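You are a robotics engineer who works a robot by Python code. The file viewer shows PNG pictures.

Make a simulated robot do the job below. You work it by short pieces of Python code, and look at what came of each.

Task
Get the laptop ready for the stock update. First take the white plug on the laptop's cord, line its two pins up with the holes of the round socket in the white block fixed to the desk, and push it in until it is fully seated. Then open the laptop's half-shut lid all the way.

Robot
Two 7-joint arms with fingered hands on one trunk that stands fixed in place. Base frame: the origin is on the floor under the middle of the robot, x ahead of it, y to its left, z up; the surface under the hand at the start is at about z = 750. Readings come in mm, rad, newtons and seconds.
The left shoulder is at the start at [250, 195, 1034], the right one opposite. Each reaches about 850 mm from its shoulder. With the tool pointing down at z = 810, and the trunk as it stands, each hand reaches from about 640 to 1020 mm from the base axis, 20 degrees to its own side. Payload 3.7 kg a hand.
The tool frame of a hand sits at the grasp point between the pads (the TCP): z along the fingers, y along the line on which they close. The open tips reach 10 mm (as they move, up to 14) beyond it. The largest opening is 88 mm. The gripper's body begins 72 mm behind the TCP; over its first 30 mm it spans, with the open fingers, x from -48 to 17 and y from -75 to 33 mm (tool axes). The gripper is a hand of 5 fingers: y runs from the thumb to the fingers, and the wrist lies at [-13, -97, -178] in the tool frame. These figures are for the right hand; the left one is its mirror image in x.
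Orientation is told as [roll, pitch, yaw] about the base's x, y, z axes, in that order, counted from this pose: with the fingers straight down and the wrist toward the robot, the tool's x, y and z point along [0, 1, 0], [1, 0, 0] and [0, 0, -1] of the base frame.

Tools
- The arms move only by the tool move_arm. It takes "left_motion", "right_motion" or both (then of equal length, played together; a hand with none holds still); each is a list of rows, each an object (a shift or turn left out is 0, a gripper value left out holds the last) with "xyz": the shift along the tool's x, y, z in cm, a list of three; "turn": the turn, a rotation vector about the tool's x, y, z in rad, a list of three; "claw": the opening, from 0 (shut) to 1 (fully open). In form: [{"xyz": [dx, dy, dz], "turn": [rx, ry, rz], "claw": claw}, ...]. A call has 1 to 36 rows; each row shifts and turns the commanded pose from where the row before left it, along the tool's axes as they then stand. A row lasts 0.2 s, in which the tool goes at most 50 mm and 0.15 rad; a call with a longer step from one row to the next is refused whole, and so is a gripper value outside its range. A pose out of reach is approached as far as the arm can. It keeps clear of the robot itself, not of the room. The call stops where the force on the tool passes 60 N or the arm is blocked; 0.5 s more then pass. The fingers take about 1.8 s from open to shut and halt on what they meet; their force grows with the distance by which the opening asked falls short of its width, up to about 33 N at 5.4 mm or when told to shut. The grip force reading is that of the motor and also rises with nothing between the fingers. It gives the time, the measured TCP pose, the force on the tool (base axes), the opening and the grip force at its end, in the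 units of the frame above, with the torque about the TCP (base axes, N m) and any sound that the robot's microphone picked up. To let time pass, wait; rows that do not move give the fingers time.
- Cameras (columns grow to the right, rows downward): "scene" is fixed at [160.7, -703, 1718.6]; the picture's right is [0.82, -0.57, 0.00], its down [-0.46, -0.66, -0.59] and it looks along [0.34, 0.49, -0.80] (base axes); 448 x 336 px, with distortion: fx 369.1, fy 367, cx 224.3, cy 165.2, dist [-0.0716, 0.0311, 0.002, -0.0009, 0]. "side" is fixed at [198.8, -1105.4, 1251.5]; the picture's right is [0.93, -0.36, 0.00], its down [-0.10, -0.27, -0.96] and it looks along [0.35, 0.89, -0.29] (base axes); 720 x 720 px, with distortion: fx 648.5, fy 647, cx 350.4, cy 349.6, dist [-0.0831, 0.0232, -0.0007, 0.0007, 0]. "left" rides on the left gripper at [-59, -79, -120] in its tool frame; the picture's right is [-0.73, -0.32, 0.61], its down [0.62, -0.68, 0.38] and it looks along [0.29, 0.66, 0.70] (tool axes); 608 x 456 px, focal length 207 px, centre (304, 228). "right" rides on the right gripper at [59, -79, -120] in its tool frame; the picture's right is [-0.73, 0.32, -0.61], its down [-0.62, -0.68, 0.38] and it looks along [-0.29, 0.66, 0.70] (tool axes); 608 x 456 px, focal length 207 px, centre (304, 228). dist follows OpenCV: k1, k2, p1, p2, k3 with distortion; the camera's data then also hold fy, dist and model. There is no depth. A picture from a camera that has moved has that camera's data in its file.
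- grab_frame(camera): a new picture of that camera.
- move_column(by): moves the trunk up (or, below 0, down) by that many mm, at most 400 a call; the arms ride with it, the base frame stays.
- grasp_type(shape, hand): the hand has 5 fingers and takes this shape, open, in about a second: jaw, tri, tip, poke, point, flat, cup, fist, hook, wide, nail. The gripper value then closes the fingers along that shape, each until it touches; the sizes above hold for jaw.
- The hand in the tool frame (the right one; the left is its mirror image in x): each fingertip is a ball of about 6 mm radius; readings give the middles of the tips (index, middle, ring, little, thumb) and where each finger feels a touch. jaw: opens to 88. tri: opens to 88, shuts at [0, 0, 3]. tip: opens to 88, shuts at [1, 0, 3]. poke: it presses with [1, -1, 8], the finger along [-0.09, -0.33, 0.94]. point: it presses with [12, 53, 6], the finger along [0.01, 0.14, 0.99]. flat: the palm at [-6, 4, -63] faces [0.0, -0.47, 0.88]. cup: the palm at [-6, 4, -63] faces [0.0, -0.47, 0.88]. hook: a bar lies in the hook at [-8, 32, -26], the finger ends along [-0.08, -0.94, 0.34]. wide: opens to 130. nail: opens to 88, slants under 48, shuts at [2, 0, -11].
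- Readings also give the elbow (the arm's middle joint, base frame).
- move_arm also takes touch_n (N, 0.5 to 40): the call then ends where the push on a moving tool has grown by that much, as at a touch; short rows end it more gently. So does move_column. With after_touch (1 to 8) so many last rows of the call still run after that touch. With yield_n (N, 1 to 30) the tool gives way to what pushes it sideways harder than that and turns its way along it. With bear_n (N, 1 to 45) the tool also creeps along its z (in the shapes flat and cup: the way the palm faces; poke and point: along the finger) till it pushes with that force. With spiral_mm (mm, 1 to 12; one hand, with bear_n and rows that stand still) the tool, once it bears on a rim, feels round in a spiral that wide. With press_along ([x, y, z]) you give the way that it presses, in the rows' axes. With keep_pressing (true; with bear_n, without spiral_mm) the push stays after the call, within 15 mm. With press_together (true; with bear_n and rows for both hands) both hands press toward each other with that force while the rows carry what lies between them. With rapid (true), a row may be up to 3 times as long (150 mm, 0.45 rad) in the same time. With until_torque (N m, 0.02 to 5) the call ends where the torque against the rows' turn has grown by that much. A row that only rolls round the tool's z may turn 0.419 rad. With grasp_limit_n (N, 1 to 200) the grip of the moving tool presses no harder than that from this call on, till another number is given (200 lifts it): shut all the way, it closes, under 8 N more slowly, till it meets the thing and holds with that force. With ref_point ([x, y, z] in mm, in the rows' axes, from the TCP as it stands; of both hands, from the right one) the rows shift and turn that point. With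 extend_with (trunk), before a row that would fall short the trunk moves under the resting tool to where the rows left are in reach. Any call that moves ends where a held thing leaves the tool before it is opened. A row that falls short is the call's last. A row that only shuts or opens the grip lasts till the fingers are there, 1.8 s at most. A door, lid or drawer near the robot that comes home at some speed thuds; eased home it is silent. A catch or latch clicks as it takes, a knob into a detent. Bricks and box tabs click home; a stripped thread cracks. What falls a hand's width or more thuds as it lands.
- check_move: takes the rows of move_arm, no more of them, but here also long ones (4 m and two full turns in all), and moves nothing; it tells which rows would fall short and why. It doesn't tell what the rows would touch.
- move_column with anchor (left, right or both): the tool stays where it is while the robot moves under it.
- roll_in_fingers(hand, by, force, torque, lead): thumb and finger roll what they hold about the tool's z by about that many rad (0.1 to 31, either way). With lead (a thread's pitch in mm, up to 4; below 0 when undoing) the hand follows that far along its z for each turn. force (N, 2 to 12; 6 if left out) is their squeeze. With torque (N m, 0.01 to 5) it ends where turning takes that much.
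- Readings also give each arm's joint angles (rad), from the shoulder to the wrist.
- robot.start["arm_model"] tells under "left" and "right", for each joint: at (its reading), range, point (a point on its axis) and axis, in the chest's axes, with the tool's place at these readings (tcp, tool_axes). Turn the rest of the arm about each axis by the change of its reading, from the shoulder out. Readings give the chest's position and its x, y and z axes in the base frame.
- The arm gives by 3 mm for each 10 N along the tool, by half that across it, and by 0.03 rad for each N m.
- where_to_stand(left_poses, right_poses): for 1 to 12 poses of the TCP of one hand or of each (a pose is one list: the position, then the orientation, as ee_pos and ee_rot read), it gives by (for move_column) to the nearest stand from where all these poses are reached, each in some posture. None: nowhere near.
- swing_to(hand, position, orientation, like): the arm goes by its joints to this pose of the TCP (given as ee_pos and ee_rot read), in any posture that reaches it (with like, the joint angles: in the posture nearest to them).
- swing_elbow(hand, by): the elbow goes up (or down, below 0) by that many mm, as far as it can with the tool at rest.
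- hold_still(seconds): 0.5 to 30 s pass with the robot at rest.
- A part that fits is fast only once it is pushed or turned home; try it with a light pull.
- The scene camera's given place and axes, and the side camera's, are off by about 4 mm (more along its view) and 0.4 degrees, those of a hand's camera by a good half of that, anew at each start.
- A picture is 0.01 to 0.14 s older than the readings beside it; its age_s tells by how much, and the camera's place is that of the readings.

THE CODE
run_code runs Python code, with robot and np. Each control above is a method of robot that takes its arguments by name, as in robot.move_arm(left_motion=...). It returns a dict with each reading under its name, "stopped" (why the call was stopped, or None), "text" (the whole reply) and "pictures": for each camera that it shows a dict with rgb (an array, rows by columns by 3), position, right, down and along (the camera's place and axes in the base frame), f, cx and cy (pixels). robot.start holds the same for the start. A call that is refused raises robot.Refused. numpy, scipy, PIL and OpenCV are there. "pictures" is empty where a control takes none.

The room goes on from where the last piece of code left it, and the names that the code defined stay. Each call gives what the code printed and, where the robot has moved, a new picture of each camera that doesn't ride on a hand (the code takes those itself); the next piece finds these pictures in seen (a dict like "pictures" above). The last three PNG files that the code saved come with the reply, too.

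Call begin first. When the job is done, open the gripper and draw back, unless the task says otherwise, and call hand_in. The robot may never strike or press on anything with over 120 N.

Request:
begin()

```text
The code runs in /workdir/runs/start0.
t: 0.0
left_ee_pos: [491.7, -79.1, 1149.2]
left_ee_rot: [-0.004, 0.002, -0.002]
left_ft_force: [-0.3, -0.7, 0.3]
left_wrist_torque: [0.01, -0.01, 0.02]
left_finger_gap: 87.7
left_finger_force: 0.0
left_shape: jaw
left_fingertips: [[-4.9, 48.4, 1.5], [9.6, 49.8, 2.6], [23.1, 50.3, 0.6], [36.1, 48.5, -16.0], [-0.3, -49.4, 1.3]]
left_joint angles: [2.96, 0.12, -1.101, 1.911, 1.73, -2.011, 1.826]
left_elbow: [507.8, 207.7, 1240.0]
right_ee_pos: [426.3, -440.5, 1144.6]
right_ee_rot: [0.002, -0.001, 0.0]
right_ft_force: [0.6, 0.0, -0.7]
right_wrist_torque: [0.01, -0.04, -0.03]
right_finger_gap: 87.8
right_finger_force: 0.0
right_shape: jaw
right_fingertips: [[5.3, 48.5, 2.4], [-9.1, 50.4, 3.1], [-22.6, 50.0, -0.1], [-36.1, 48.2, -16.3], [-0.1, -49.6, 1.1]]
right_joint angles: [1.785, 2.424, -0.459, 2.009, 2.32, -1.335, -0.024]
right_elbow: [57.6, -423.0, 1181.4]
trunk travel left (down, up): [-64.0, 351.0]
chest position: [234.8, -1.3, 1048.2]
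chest axes: [[0.7297, 0.0, -0.6837], [0.0, 1.0, 0.0], [0.6837, 0.0, 0.7297]]
at 0 s; pictures: scene, side
```

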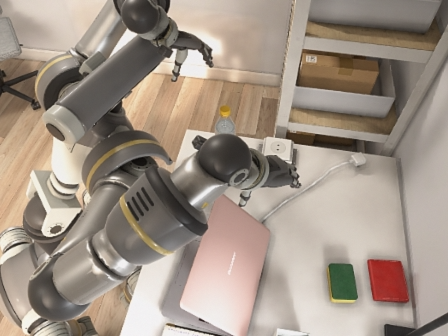

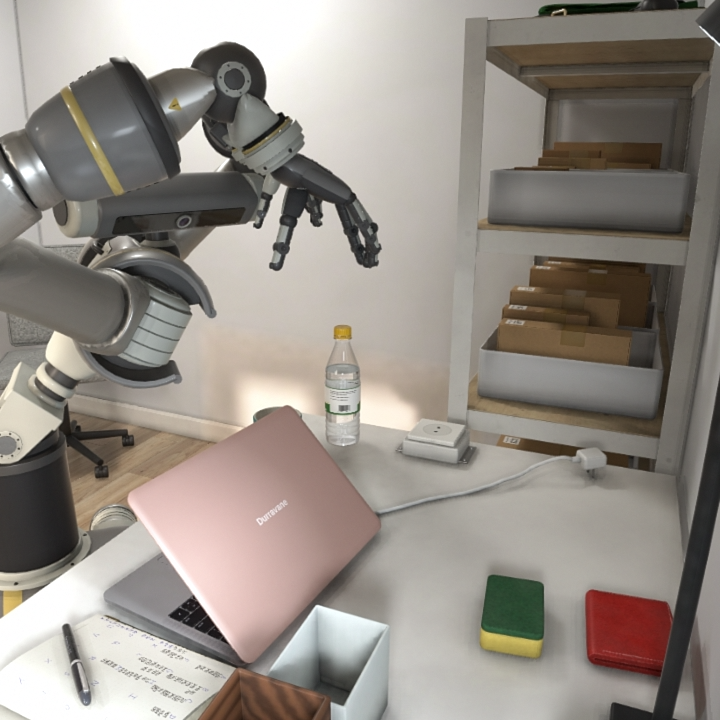

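```python
from PIL import Image
import cv2, json
print(robot.start.keys())
print(robot.start['arm_model'])
for k,v in robot.start['pictures'].items():
    print(k,{a:b for a,b in v.items() if a!='rgb'})
def save(p,name,scale=1,crop=None):
    im=Image.fromarray(np.array(p['rgb'] if isinstance(p,dict) else p,dtype=np.uint8))
    if crop: im=im.crop(crop)
    if scale!=1: im=im.resize((int(im.width*scale),int(im.height*scale)),Image.LANCZOS)
    im.save(name)
r=robot.grab_frame(camera='left'); pl=r['pictures']['left']
r=robot.grab_frame(camera='right'); pr=r['pictures']['right']
print({a:b for a,b in pr.items() if a!='rgb'})
save(pl,'l.png',2);save(pr,'r.png',2)
save(robot.start['pictures']['scene'],'sc.png',3)
```

```text
dict_keys(['stopped', 'text', 't', 'left_ee_pos', 'left_ee_rot', 'left_ft_force', 'left_wrist_torque', 'left_finger_gap', 'left_finger_force', 'left_shape', 'left_fingertips', 'left_joint angles', 'left_elbow', 'right_ee_pos', 'right_ee_rot', 'right_ft_force', 'right_wrist_torque', 'right_finger_gap', 'right_finger_force', 'right_shape', 'right_fingertips', 'right_joint angles', 'right_elbow', 'trunk travel left (down, up)', 'chest position', 'chest axes', 'pictures', 'arm_model'])
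{'left': {'at': [2.96008, 0.11956, -1.1006, 1.91079, 1.72875, -2.0101, 1.82492], 'range': [[-1.15192, 2.96706], [-0.40143, 2.56563], [-2.56563, 2.56563], [0.03491, 2.51327], [-2.86234, 2.86234], [-2.00713, 2.00713], [-3.00197, 3.00197]], 'point': [[20.0, 125.0, 0.0], [20.0, 195.0, 0.0], [37.9, 206.9, 97.5], [66.9, 208.1, 330.6], [22.3, 116.7, 345.3], [-74.2, -65.9, 314.0], [-20.0, -66.1, 304.5]], 'axis': [[0.0, -1.0, 0.0], [-0.9836, 0.0, 0.1806], [-0.1793, -0.1193, -0.9765], [0.8866, -0.4499, -0.1078], [0.4618, 0.8742, 0.1498], [-0.166, 0.2511, -0.9536], [-0.985, 0.0043, 0.1726]], 'slides': [False, False, False, False, False, False, False], 'tcp': [118.0, -79.4, 250.3], 'tool_axes': [[0.0042, 1.0, -0.0009], [0.7307, -0.0025, 0.6827], [0.6827, -0.0036, -0.7307]]}, 'right': {'at': [1.78495, 2.42391, -0.4592, 2.00905, 2.31867, -1.33465, -0.02409], 'range': [[-1.15192, 2.96706], [-0.40143, 2.56563], [-2.56563, 2.56563], [0.03491, 2.51327], [-2.86234, 2.86234], [-2.00713, 2.00713], [-3.00197, 3.00197]], 'point': [[20.0, -125.0, 0.0], [20.0, -195.0, 0.0], [-53.5, -260.7, -16.0], [-222.1, -423.9, -25.1], [-201.8, -448.3, 72.6], [-118.7, -453.1, 264.2], [-64.6, -453.1, 254.8]], 'axis': [[0.0, -1.0, 0.0], [0.2125, 0.0, -0.9772], [-0.7361, -0.6577, -0.1601], [-0.6702, 0.6753, 0.3078], [0.3978, -0.0232, 0.9172], [-0.0034, -0.9997, -0.0238], [0.9851, 0.0007, -0.1721]], 'slides': [False, False, False, False, False, False, False], 'tcp': [73.5, -440.4, 200.5], 'tool_axes': [[-0.0007, 1.0, 0.0001], [0.7303, 0.0005, 0.6832], [0.6832, 0.0005, -0.7303]]}}
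scene {'position': array([ 160.7, -703. , 1718.6]), 'right': array([ 0.8192, -0.5735,  0.    ]), 'down': array([-0.4611, -0.6587, -0.5945]), 'along': array([ 0.3409,  0.4871, -0.8041]), 'f': 369.1, 'cx': 224.3, 'cy': 165.2, 'fy': 367.0, 'dist': array([-0.0716,  0.0311,  0.002 , -0.0009,  0.    ]), 'model': 'radial', 'age_s': 0.017}
right {'position': array([ 345.5, -381. , 1262.9]), 'right': array([ 0.3235, -0.7264,  0.6065]), 'down': array([-0.6809, -0.6237, -0.3839]), 'along': array([ 0.6571, -0.2888, -0.6963]), 'f': 206.7, 'cx': 304.0, 'cy': 228.0, 'age_s': 0.037}
left {'position': array([ 412.7, -137.8, 1269.2]), 'right': array([-0.3237, -0.7281, -0.6043]), 'down': array([-0.6809,  0.6227, -0.3854]), 'along': array([ 0.6569,  0.2867, -0.6973]), 'f': 206.7, 'cx': 304.0, 'cy': 228.0, 'age_s': 0.045}
side {'position': array([  198.8, -1105.4,  1251.5]), 'right': array([ 0.9323, -0.3616,  0.    ]), 'down': array([-0.1042, -0.2686, -0.9576]), 'along': array([ 0.3463,  0.8928, -0.2881]), 'f': 648.5, 'cx': 350.4, 'cy': 349.6, 'fy': 647.0, 'dist': array([-0.0831,  0.0232, -0.0007,  0.0007,  0.    ]), 'model': 'radial', 'age_s': 0.027}
{'position': array([ 345.5, -381. , 1262.9]), 'right': array([ 0.3235, -0.7264,  0.6065]), 'down': array([-0.6809, -0.6237, -0.3839]), 'along': array([ 0.6571, -0.2888, -0.6963]), 'f': 206.7, 'cx': 304.0, 'cy': 228.0, 'age_s': 0.037}
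at 0 s; pictures: l.png, r.png, sc.png
```

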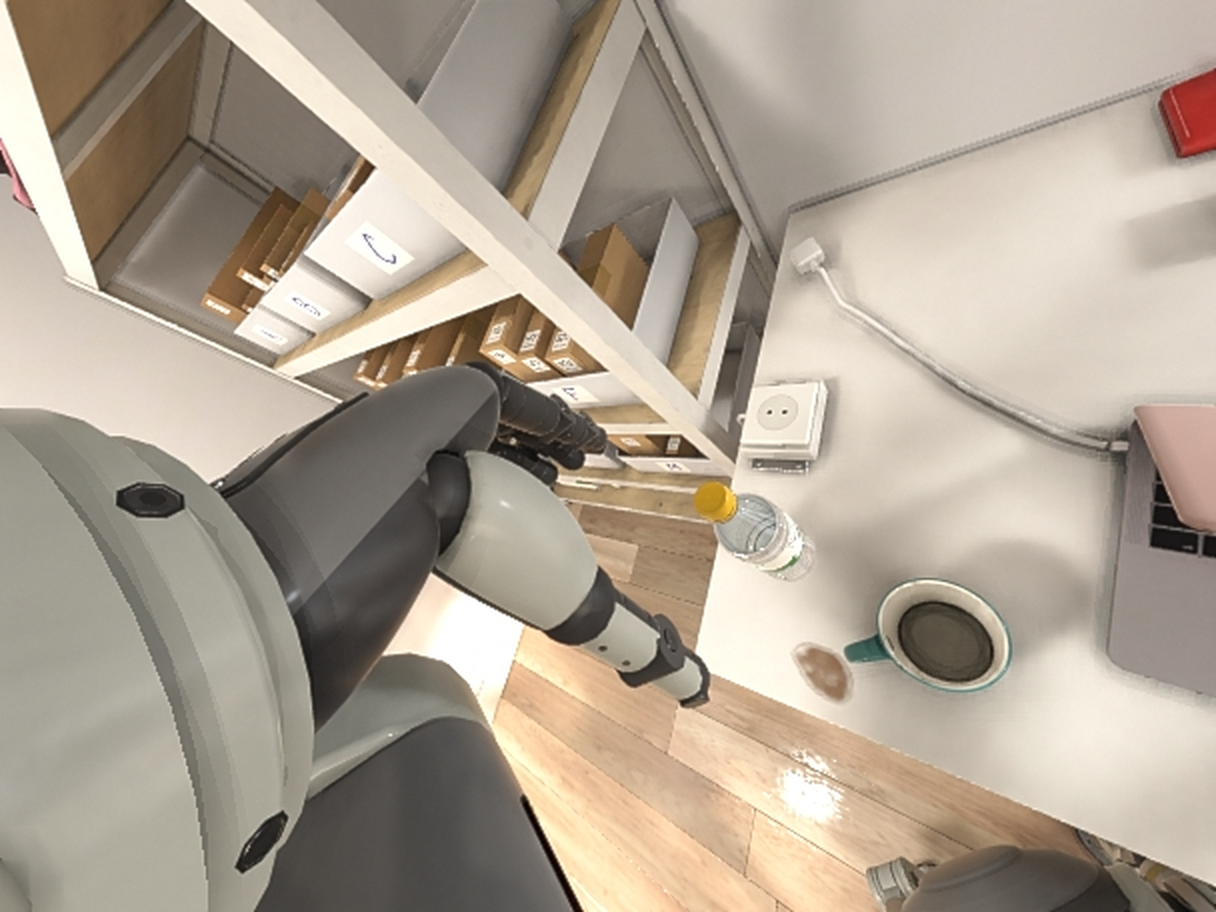

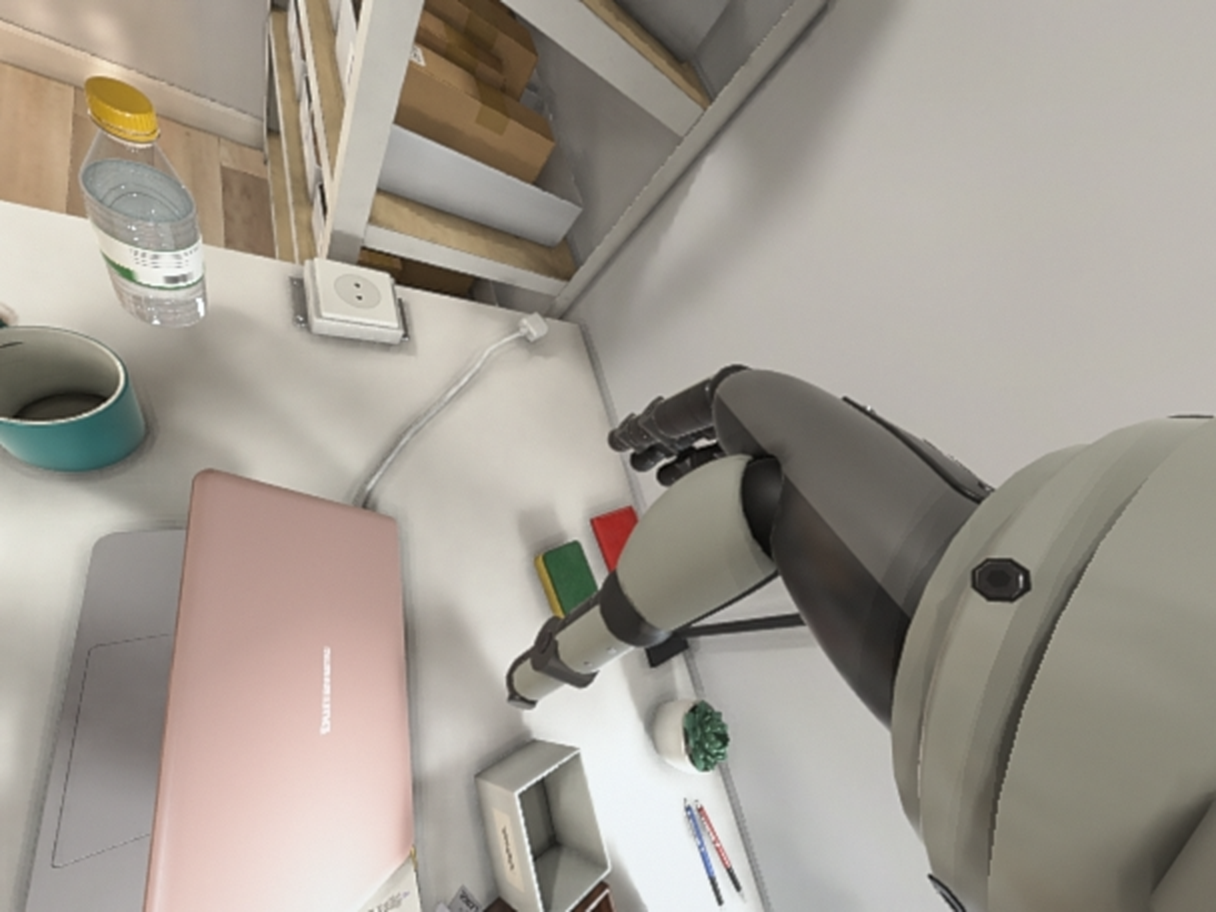

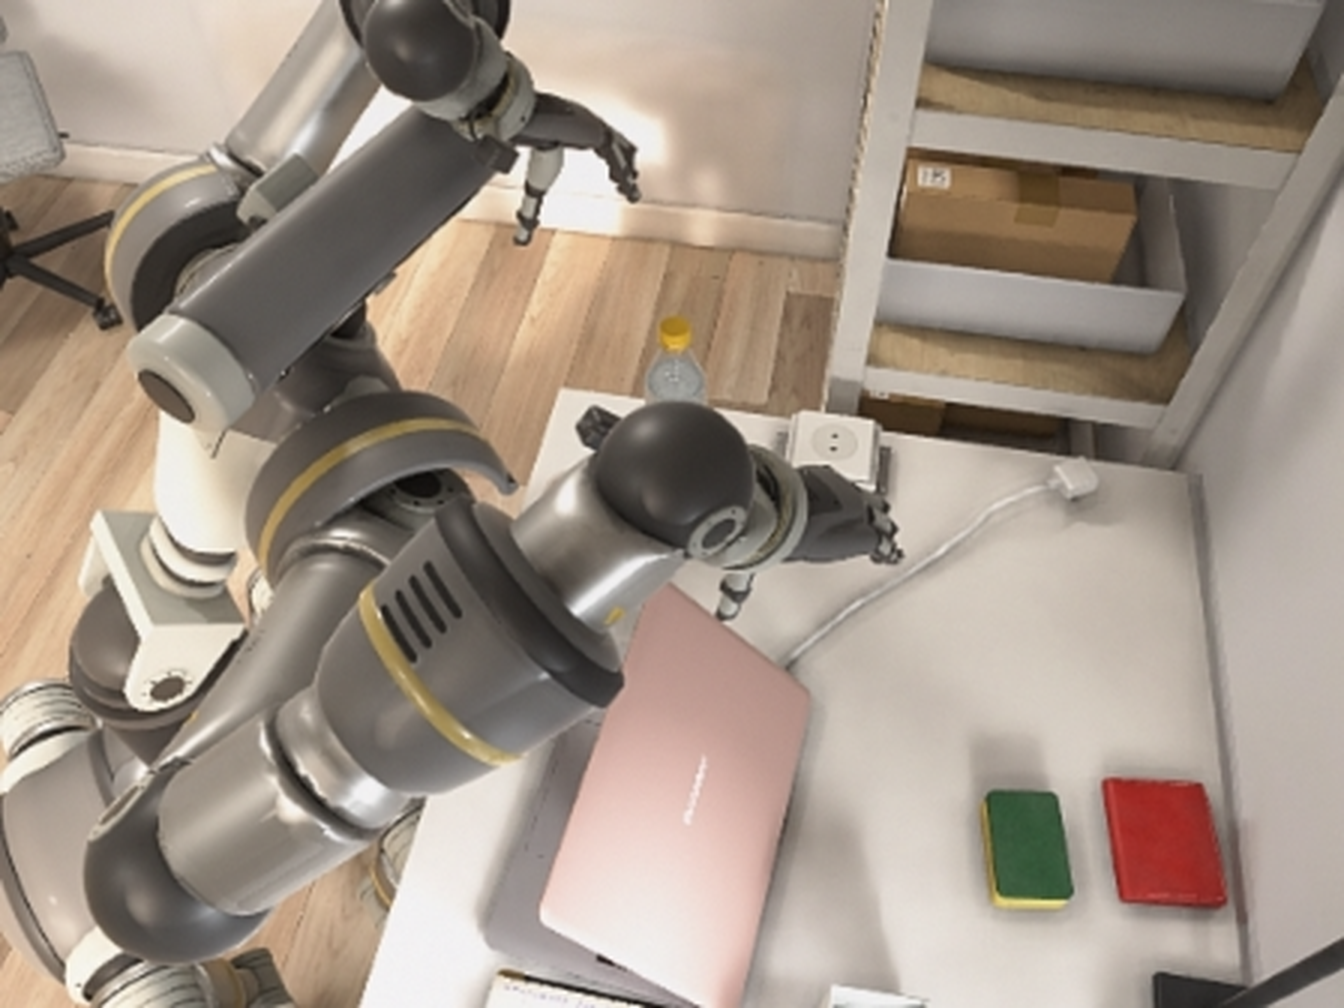

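```python
from scipy.spatial.transform import Rotation as Rot
def ray(p,uv):
    K=np.array([[p['f'],0,p['cx']],[0,p.get('fy',p['f']),p['cy']],[0,0,1.]])
    d=np.array(p.get('dist',np.zeros(5)),float)
    xy=cv2.undistortPoints(np.array([[uv]],float),K,d)[0,0]
    v=xy[0]*np.array(p['right'])+xy[1]*np.array(p['down'])+np.array(p['along'])
    return np.array(p['position'],float),v/np.linalg.norm(v)
def onz(p,uv,z):
    o,v=ray(p,uv); return o+v*(z-o[2])/v[2]
def tri(*obs):
    A=np.zeros((3,3));b=np.zeros(3);rs=[]
    for p,uv in obs:
        o,v=ray(p,uv);M=np.eye(3)-np.outer(v,v);A+=M;b+=M@o;rs.append((o,M))
    x=np.linalg.solve(A,b)
    return x.round(1),[round(float(np.linalg.norm(M@(x-o))),1) for o,M in rs]
def proj(p,X):
    X=np.atleast_2d(np.array(X,float))-p['position']
    c=np.stack([X@p['right'],X@p['down'],X@p['along']],1)
    K=np.array([[p['f'],0,p['cx']],[0,p.get('fy',p['f']),p['cy']],[0,0,1.]])
    d=np.array(p.get('dist',np.zeros(5)),float)
    return cv2.projectPoints(c,np.zeros(3),np.zeros(3),K,d)[0][:,0,:]
sc0=robot.start['pictures']['scene'];sd0=robot.start['pictures']['side']
print('plug',tri((sc0,(1075/3,478/3)),(sd0,(591,459)),(pl,(807/2,255/2)),(pr,(534/2,326/2))))
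print('socket',tri((sc0,(833/3,441/3)),(sd0,(437,429)),(pl,(777/2,412/2)),(pr,(358/2,291/2))))
print('cap',tri((sc0,(675/3,328/3)),(sd0,(342,328)),(pl,(712/2,499/2)),(pr,(120/2,97/2))))
print('desk corner far',tri((sc0,(1198/3,477/3)),(pl,(790/2,210/2)),(pr,(582/2,324/2))))
print('desk corner near',tri((sc0,(562/3,390/3)),(pl,(697/2,662/2))))
print('lid top L',tri((sc0,(668/3,585/3)),(sd0,(290,405)),(pr,(203/2,471/2))))
print('lid top R',tri((sc0,(542/3,915/3)),(sd0,(128,495))))
print('lid bot L',tri((sc0,(810/3,695/3)),(sd0,(381,522)),(pr,(397/2,520/2)),(pl,(1137/2,407/2))))
print('cord at laptop',tri((sc0,(788/3,668/3)),(sd0,(378,513)),(pr,(357/2,505/2))))
print('mug',onz(pl,(945/2,635/2),840))
save(sd0,'a.png',6,(380,400,640,520))
save(pl,'b.png',7,(350,100,480,250))
save(pr,'c.png',7,(135,115,305,215))
```

```text
plug (array([ 920.2, -359.1,  779.2]), [8.0, 7.9, 2.7, 4.5])
socket (array([ 730. , -176.8,  789. ]), [9.3, 6.6, 2.0, 4.6])
cap (array([587.1, -79.2, 964. ]), [10.6, 6.3, 1.3, 5.3])
desk corner far (array([1076.3, -425.6,  740.1]), [3.8, 3.7, 7.0])
desk corner near (array([543. ,  79.5, 760.1]), [7.0, 7.0])
lid top L (array([ 433.8, -281.6,  913.6]), [13.8, 6.5, 8.6])
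lid top R (array([ 204.8, -468.1,  915. ]), [7.4, 7.4])
lid bot L (array([ 527.2, -390.6,  766.9]), [8.4, 5.6, 3.2, 0.8])
cord at laptop (array([ 532.3, -349.8,  753.3]), [10.1, 3.2, 12.7])
mug [ 443.76285816 -149.57230265  840.        ]
at 0 s; pictures: a.png, b.png, c.png
```

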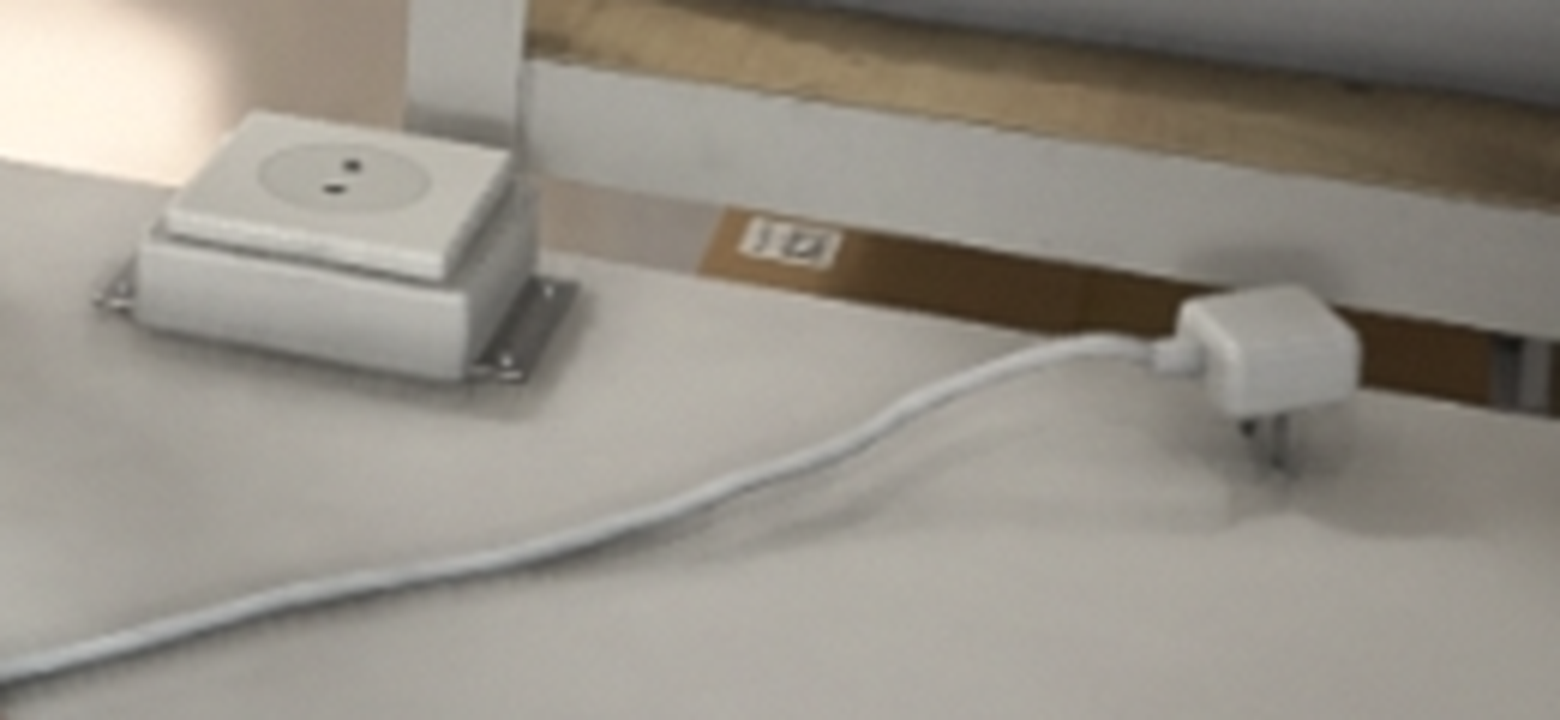

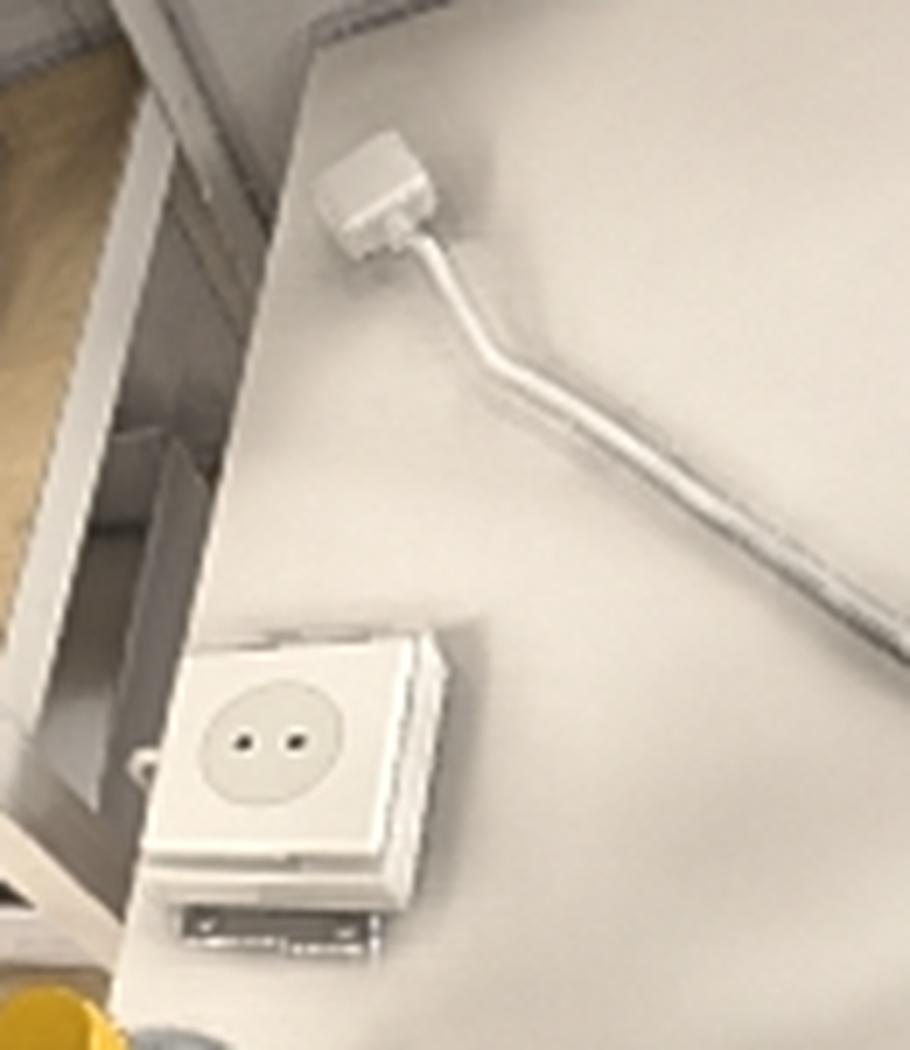

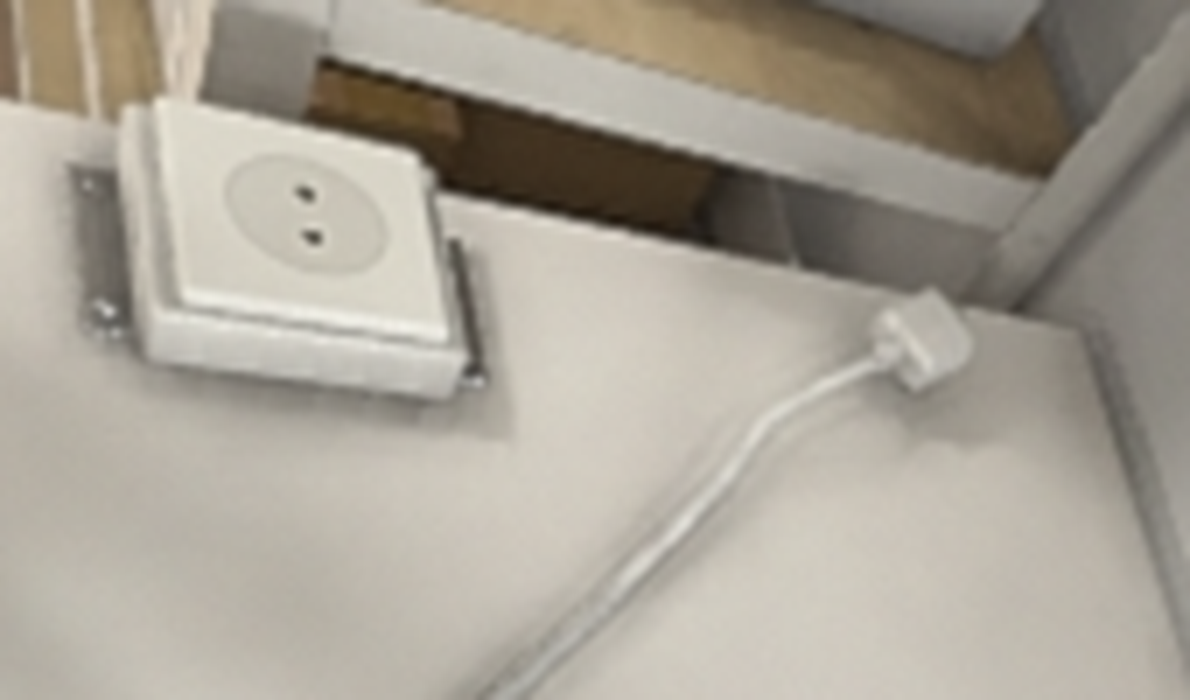

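```python
def cpx(c,s,x,y): return (c[0]+(x+.5)/s-.5,c[1]+(y+.5)/s-.5)
A=lambda x,y:(sd0,cpx((380,400),6,x,y)); B=lambda x,y:(pl,cpx((350,100),7,x,y)); C=lambda x,y:(pr,cpx((135,115),7,x,y))
print('hole far',tri(A(351,165),B(243,743),C(305,192)), tri(B(243,743),C(305,192)))
print('hole near',tri(A(335,189),B(296,742),C(314,237)), tri(B(296,742),C(314,237)))
for n,o in dict(p1=(A(168,212),B(383,851),C(183,300)),p2=(A(445,272),B(410,638),C(447,330)),p3=(A(250,113),B(143,848),C(157,100)),p4=(A(510,153),B(186,655),C(418,152))).items(): print(n,tri(*o),tri(*o[1:]))
print('shelf post/corner',tri((sd0,(468,410)),(pr,(367/2,222/2))),tri((sd0,(478,228)),(sc0,(915/3,110/3))))
print('shelf far post',tri((sd0,(660,440)),(pr,(568/2,282/2)),(sc0,(1166/3,402/3))))
for yaw in (0,.4,.8,1.2,1.57,-.8,-1.2,-1.57):
    print(yaw,robot.where_to_stand(right_poses=[[920,-359,779,0,0,yaw]])['text'])
```

```text
hole far (array([ 733. , -168.8,  789.9]), [4.8, 5.1, 3.1]) (array([ 727.5, -170.4,  801.2]), [2.5, 2.5])
hole near (array([ 720.1, -182.5,  789.4]), [4.4, 4.6, 2.8]) (array([ 715.5, -183.7,  799.5]), [2.2, 2.2])
p1 (array([ 666.5, -178. ,  788. ]), [2.8, 3.9, 3.0]) (array([ 662.1, -179.2,  797.8]), [2.3, 2.3])
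p2 (array([ 728.3, -233.2,  784.9]), [5.6, 5.7, 4.8]) (array([ 719.4, -233.6,  801.5]), [2.2, 2.2])
p3 (array([ 725.4, -117.9,  787.1]), [4.2, 4.7, 2.3]) (array([ 721.7, -119.9,  795.7]), [2.5, 2.5])
p4 (array([ 783.3, -176. ,  789.1]), [5.2, 4.5, 3.5]) (array([ 776.3, -177.6,  801.3]), [1.6, 1.6])
shelf post/corner (array([837.2, -98.3, 778.9]), [3.3, 3.3]) (array([ 830.2, -116.2, 1132.7]), [6.8, 6.8])
shelf far post (array([1089.9, -344.8,  777.8]), [9.0, 0.8, 8.2])
0 by: 0.0
0.4 by: None
0.8 by: None
1.2 by: None
1.57 by: None
-0.8 by: 0.0
-1.2 by: None
-1.57 by: None
at 0 s; pictures: scene, side
```

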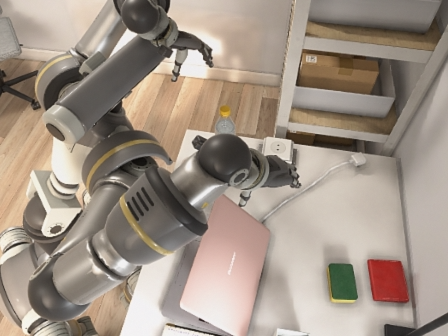

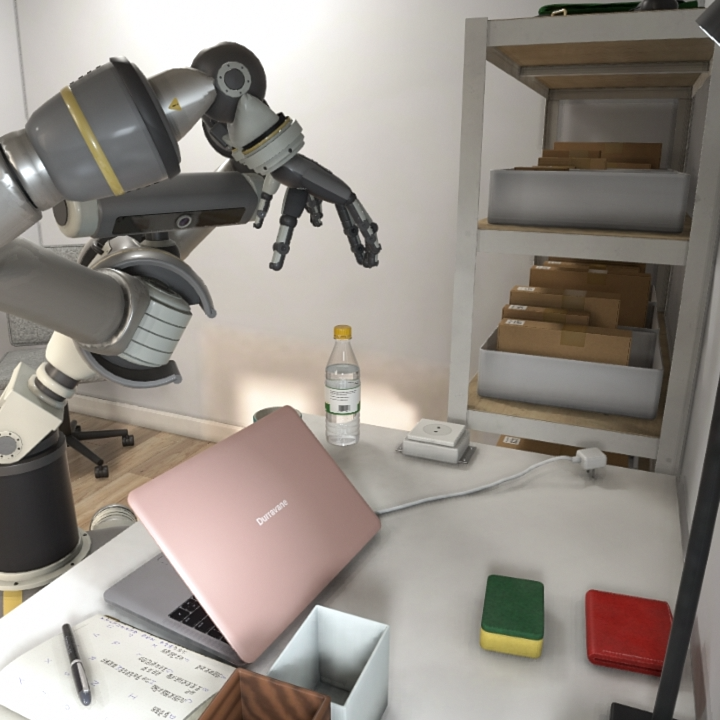

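```python
from scipy.optimize import least_squares
AM=robot.start['arm_model']
R0=np.array([[0,1,0],[1,0,0],[0,0,-1.]]).T
def rpy2R(r): return Rot.from_euler('xyz',r).as_matrix()@R0
def R2rpy(R): return Rot.from_matrix(R@R0.T).as_euler('xyz')
S=dict(robot.start)
def fk(h,q,st=None):
    st=st or S
    m=AM[h];R=np.eye(3);t=np.zeros(3);pts=[]
    for i in range(7):
        p=np.array(m['point'][i]);a=np.array(m['axis'][i]);a=a/np.linalg.norm(a)
        pts.append(R@p+t)
        Ri=Rot.from_rotvec(a*(q[i]-m['at'][i])).as_matrix()
        t=R@(p-Ri@p)+t;R=R@Ri
    C=np.array(st['chest axes']).T;c=np.array(st['chest position'])
    pts.append(R@np.array(m['tcp'])+t)
    U,_,Vt=np.linalg.svd(C@R@np.array(m['tool_axes']).T)
    return np.array(pts)@C.T+c,U@Vt
print(fk('right',S['right_joint angles'])[0].round())
print(fk('left',S['left_joint angles'])[0].round())
def ik(h,P,R,q0,w=0.5,st=None):
    rg=np.array(AM[h]['range']);q0=np.clip(q0,rg[:,0]+.031,rg[:,1]-.031)
    def f(q):
        pts,Rq=fk(h,q,st)
        return np.r_[pts[-1]-P,200*Rot.from_matrix(Rq@R.T).as_rotvec(),w*(q-q0)]
    s=least_squares(f,q0,bounds=(rg[:,0]+.03,rg[:,1]-.03))
    return s.x,np.linalg.norm(s.fun[:6])
def Rt(yaw,tiltY=0,tiltX=0):
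    return rpy2R([0,0,np.radians(yaw)])@Rot.from_euler('YX',np.radians([tiltY,tiltX])).as_matrix()
rng=np.random.default_rng(0)
def best(h,P,R,n=5):
    rg=np.array(AM[h]['range']);o=[]
    for i in range(n):
        q,e=ik(h,np.array(P,float),R,rng.uniform(rg[:,0],rg[:,1])*.7,w=.1);o.append((e,q))
    o.sort(key=lambda a:a[0]);return o[0]
for yaw,ty,tx in [(0,0,0),(90,0,0),(90,-20,0),(90,-35,0),(90,-50,0),(-90,0,0),(-90,20,0),(-90,35,0)]:
    R=Rt(yaw,ty,tx);e,q=best('right',[920,-359,779],R)
    print(yaw,ty,R[:,2].round(2),round(e,1),q.round(2),fk('right',q)[0][[3,5,6]].round().tolist(),robot.where_to_stand(right_poses=[[920,-359,779,*R2rpy(R)]])['text'])
```

```text
[[ 249. -126. 1035.]
 [ 249. -196. 1035.]
 [ 185. -262. 1073.]
 [  56. -425. 1182.]
 [ 137. -450. 1239.]
 [ 329. -454. 1322.]
 [ 362. -454. 1278.]
 [ 425. -441. 1144.]]
[[ 249.  124. 1035.]
 [ 249.  194. 1035.]
 [ 329.  206. 1093.]
 [ 510.  207. 1244.]
 [ 487.  116. 1285.]
 [ 395.  -67. 1328.]
 [ 428.  -67. 1284.]
 [ 492.  -80. 1150.]]
0 0 [ 0.  0. -1.] 0.0 [ 2.16 -0.13  1.49  0.88 -0.92 -1.06 -0.9 ] [[579.0, -184.0, 981.0], [823.0, -372.0, 957.0], [856.0, -372.0, 913.0]] by: 0.0
90 0 [ 0.  0. -1.] 64.8 [ 2.19  0.45 -1.3   0.19  1.94 -1.44 -1.87] [[560.0, -314.0, 1000.0], [847.0, -424.0, 967.0], [858.0, -395.0, 922.0]] by: None
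90 -20 [ 0.34 -0.   -0.94] 25.6 [ 2.18  0.48 -1.5   0.19  2.27 -1.3  -2.11] [[556.0, -323.0, 992.0], [838.0, -440.0, 952.0], [858.0, -409.0, 911.0]] by: None
90 -35 [ 0.57 -0.   -0.82] 0.0 [ 2.06  0.35  0.68  0.22  0.29 -1.4  -2.37] [[551.0, -328.0, 977.0], [828.0, -456.0, 932.0], [853.0, -423.0, 896.0]] by: None
90 -50 [ 0.77 -0.   -0.64] 0.0 [ 1.69  0.39  0.21  0.77  1.01 -1.36 -2.32] [[513.0, -327.0, 876.0], [792.0, -456.0, 903.0], [825.0, -423.0, 875.0]] by: None
-90 0 [ 0.  0. -1.] 16.5 [ 2.12  0.14 -0.45  0.19 -0.18 -1.45  1.55] [[579.0, -230.0, 994.0], [884.0, -261.0, 957.0], [887.0, -294.0, 913.0]] by: None
-90 20 [ 0.34  0.   -0.94] 0.0 [ 1.76  0.09  0.07  0.84 -0.62 -1.45  1.52] [[546.0, -227.0, 884.0], [847.0, -262.0, 942.0], [862.0, -295.0, 901.0]] by: 0.0
-90 35 [ 0.57  0.   -0.82] 0.0 [ 2.15  0.65 -1.63  1.12 -2.51  1.3  -0.66] [[528.0, -374.0, 983.0], [808.0, -262.0, 917.0], [833.0, -295.0, 882.0]] by: 0.0
at 0 s; pictures: scene, side
```

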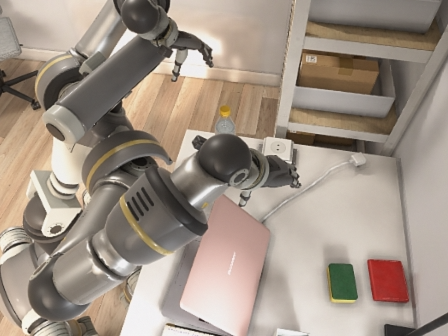

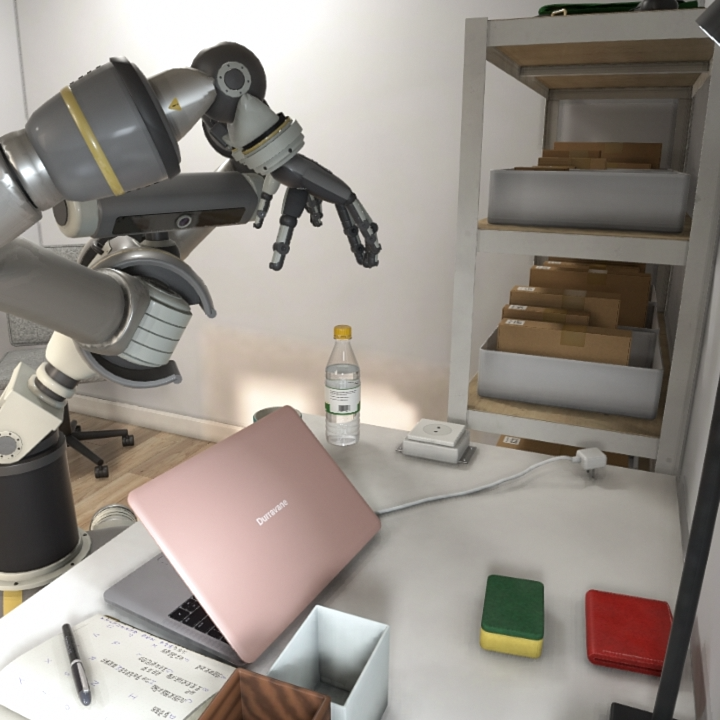

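```python
def upd(r):
    for k,v in r.items():
        if k not in('pictures',): S[k]=v
    return r
def pose(h): return np.array(S[h+'_ee_pos'],float),rpy2R(S[h+'_ee_rot'])
def rows_to(P0,Ra,P,R,step=30,rstep=.1,n=None):
    rv=Rot.from_matrix(Ra.T@R).as_rotvec();d=np.array(P,float)-P0
    n=n or max(1,int(np.ceil(max(np.linalg.norm(d)/step,np.linalg.norm(rv)/rstep))))
    rows=[];Rc=Ra.copy()
    for i in range(n):
        rows.append({'xyz':(Rc.T@d/n/10).tolist(),'turn':(rv/n).tolist()})
        Rc=Rc@Rot.from_rotvec(rv/n).as_matrix()
    return rows
def show(h,r=None):
    print(h,'pos',S[h+'_ee_pos'],'rot',np.degrees(S[h+'_ee_rot']).round(1),'F',S[h+'_ft_force'],'T',S[h+'_wrist_torque'],'gap',S[h+'_finger_gap'],S[h+'_finger_force'],'elbow',S[h+'_elbow'],'q',S[h+'_joint angles'],'stopped',S['stopped'])
def goto(h,P,R=None,step=30,rstep=.1,n=None,check=False,quiet=False,**kw):
    P0,Ra=pose(h);R=Ra if R is None else R
    rows=rows_to(P0,Ra,P,R,step,rstep,n)
    if check:
        print(robot.check_move(**{h+'_motion':rows})['text']);return
    r=upd(robot.move_arm(**{h+'_motion':rows},**kw))
    if not quiet: show(h)
    return r
def cam(c): 
    return robot.grab_frame(camera=c)['pictures'][c]
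goto('right',[640,-430,1100],Rt(0),check=True)
r=goto('right',[640,-430,1100],Rt(0));print(r['text'])
```

```text
every row is in reach
right fingertips at the last pose, as now bent (base frame): [[688.0, -425.0, 1096.0], [689.0, -439.0, 1095.0], [689.0, -453.0, 1098.0], [687.0, -466.0, 1114.0], [589.0, -430.0, 1097.0]]
right pos [639.0, -428.6, 1097.3] rot [-0.1  0.2  0. ] F [0.1, -0.8, 0.1] T [-0.01, 0.02, 0.04] gap 87.7 0.2 elbow [241.3, -474.7, 1215.9] q [0.958, 2.145, 0.045, 1.765, 2.054, -1.075, 0.213] stopped None
t: 2.1
left_ee_pos: [491.5, -79.2, 1149.5]
left_ee_rot: [-0.004, 0.0, -0.002]
left_ft_force: [-0.1, 0.1, 0.1]
left_wrist_torque: [0.0, -0.05, 0.01]
left_finger_gap: 87.7
left_finger_force: 0.1
left_shape: jaw
left_fingertips: [[-4.9, 48.4, 1.5], [9.6, 49.8, 2.6], [23.1, 50.3, 0.6], [36.1, 48.5, -16.0], [-0.3, -49.4, 1.3]]
left_joint angles: [2.96, 0.119, -1.101, 1.911, 1.728, -2.011, 1.826]
left_elbow: [507.8, 207.7, 1240.0]
right_ee_pos: [639.0, -428.6, 1097.3]
right_ee_rot: [-0.001, 0.004, 0.0]
right_ft_force: [0.1, -0.8, 0.1]
right_wrist_torque: [-0.01, 0.02, 0.04]
right_finger_gap: 87.7
right_finger_force: 0.2
right_shape: jaw
right_fingertips: [[5.3, 48.5, 2.4], [-9.1, 50.4, 3.1], [-22.6, 50.0, -0.1], [-36.1, 48.2, -16.3], [-0.1, -49.6, 1.1]]
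right_joint angles: [0.958, 2.145, 0.045, 1.765, 2.054, -1.075, 0.213]
right_elbow: [241.3, -474.7, 1215.9]
right joints allow a turn about the tool's z of: [2.269, -1.92]
trunk travel left (down, up): [-64.0, 351.0]
chest position: [234.6, -1.4, 1048.4]
chest axes: [[0.7301, 0.0001, -0.6833], [0.0, 1.0, 0.0001], [0.6833, -0.0001, 0.7301]]
at 2 s; pictures: scene, side
```

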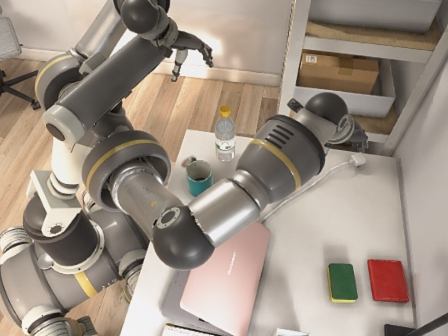

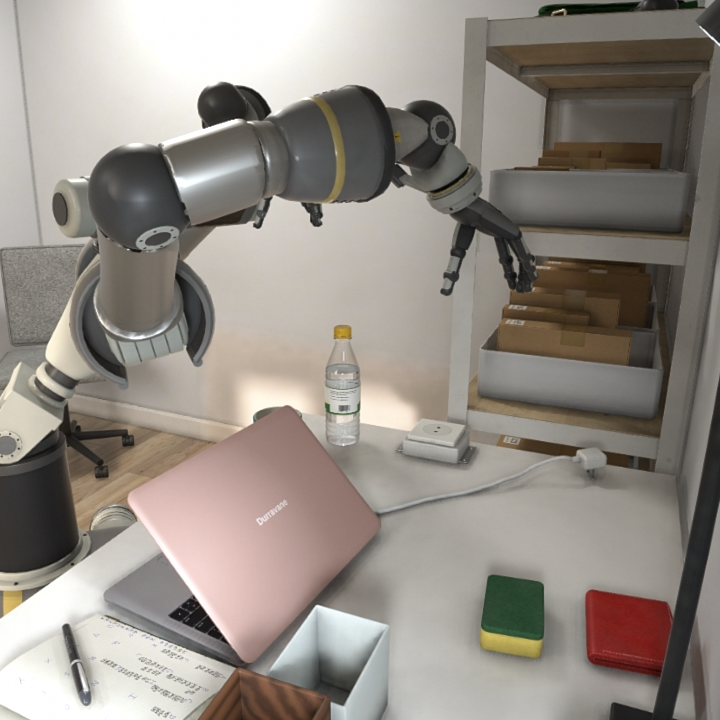

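```python
p1=cam('right')
goto('right',[740,-400,950],Rt(0));p2=cam('right')
goto('right',[840,-400,860],Rt(0));p3=cam('right')
save(p1,'a.png',2);save(p2,'b.png',2);save(p3,'c.png',2)
```

```text
right pos [740.8, -400.9, 949.5] rot [-0.1  0.1  0. ] F [-0.4, -0.2, 0.3] T [0.0, -0.03, -0.02] gap 87.7 0.1 elbow [349.2, -460.4, 1210.4] q [0.379, 2.197, 0.176, 1.735, 1.878, -0.637, 0.401] stopped None
right pos [841.6, -400.1, 861.8] rot [0.1 0.1 0.1] F [0.0, -0.3, -0.2] T [-0.01, 0.02, 0.0] gap 87.7 0.1 elbow [457.8, -432.4, 1150.5] q [-0.188, 2.328, 0.466, 1.328, 2.012, -0.508, 0.257] stopped None
at 5 s; pictures: scene, side, a.png, b.png, c.png
```

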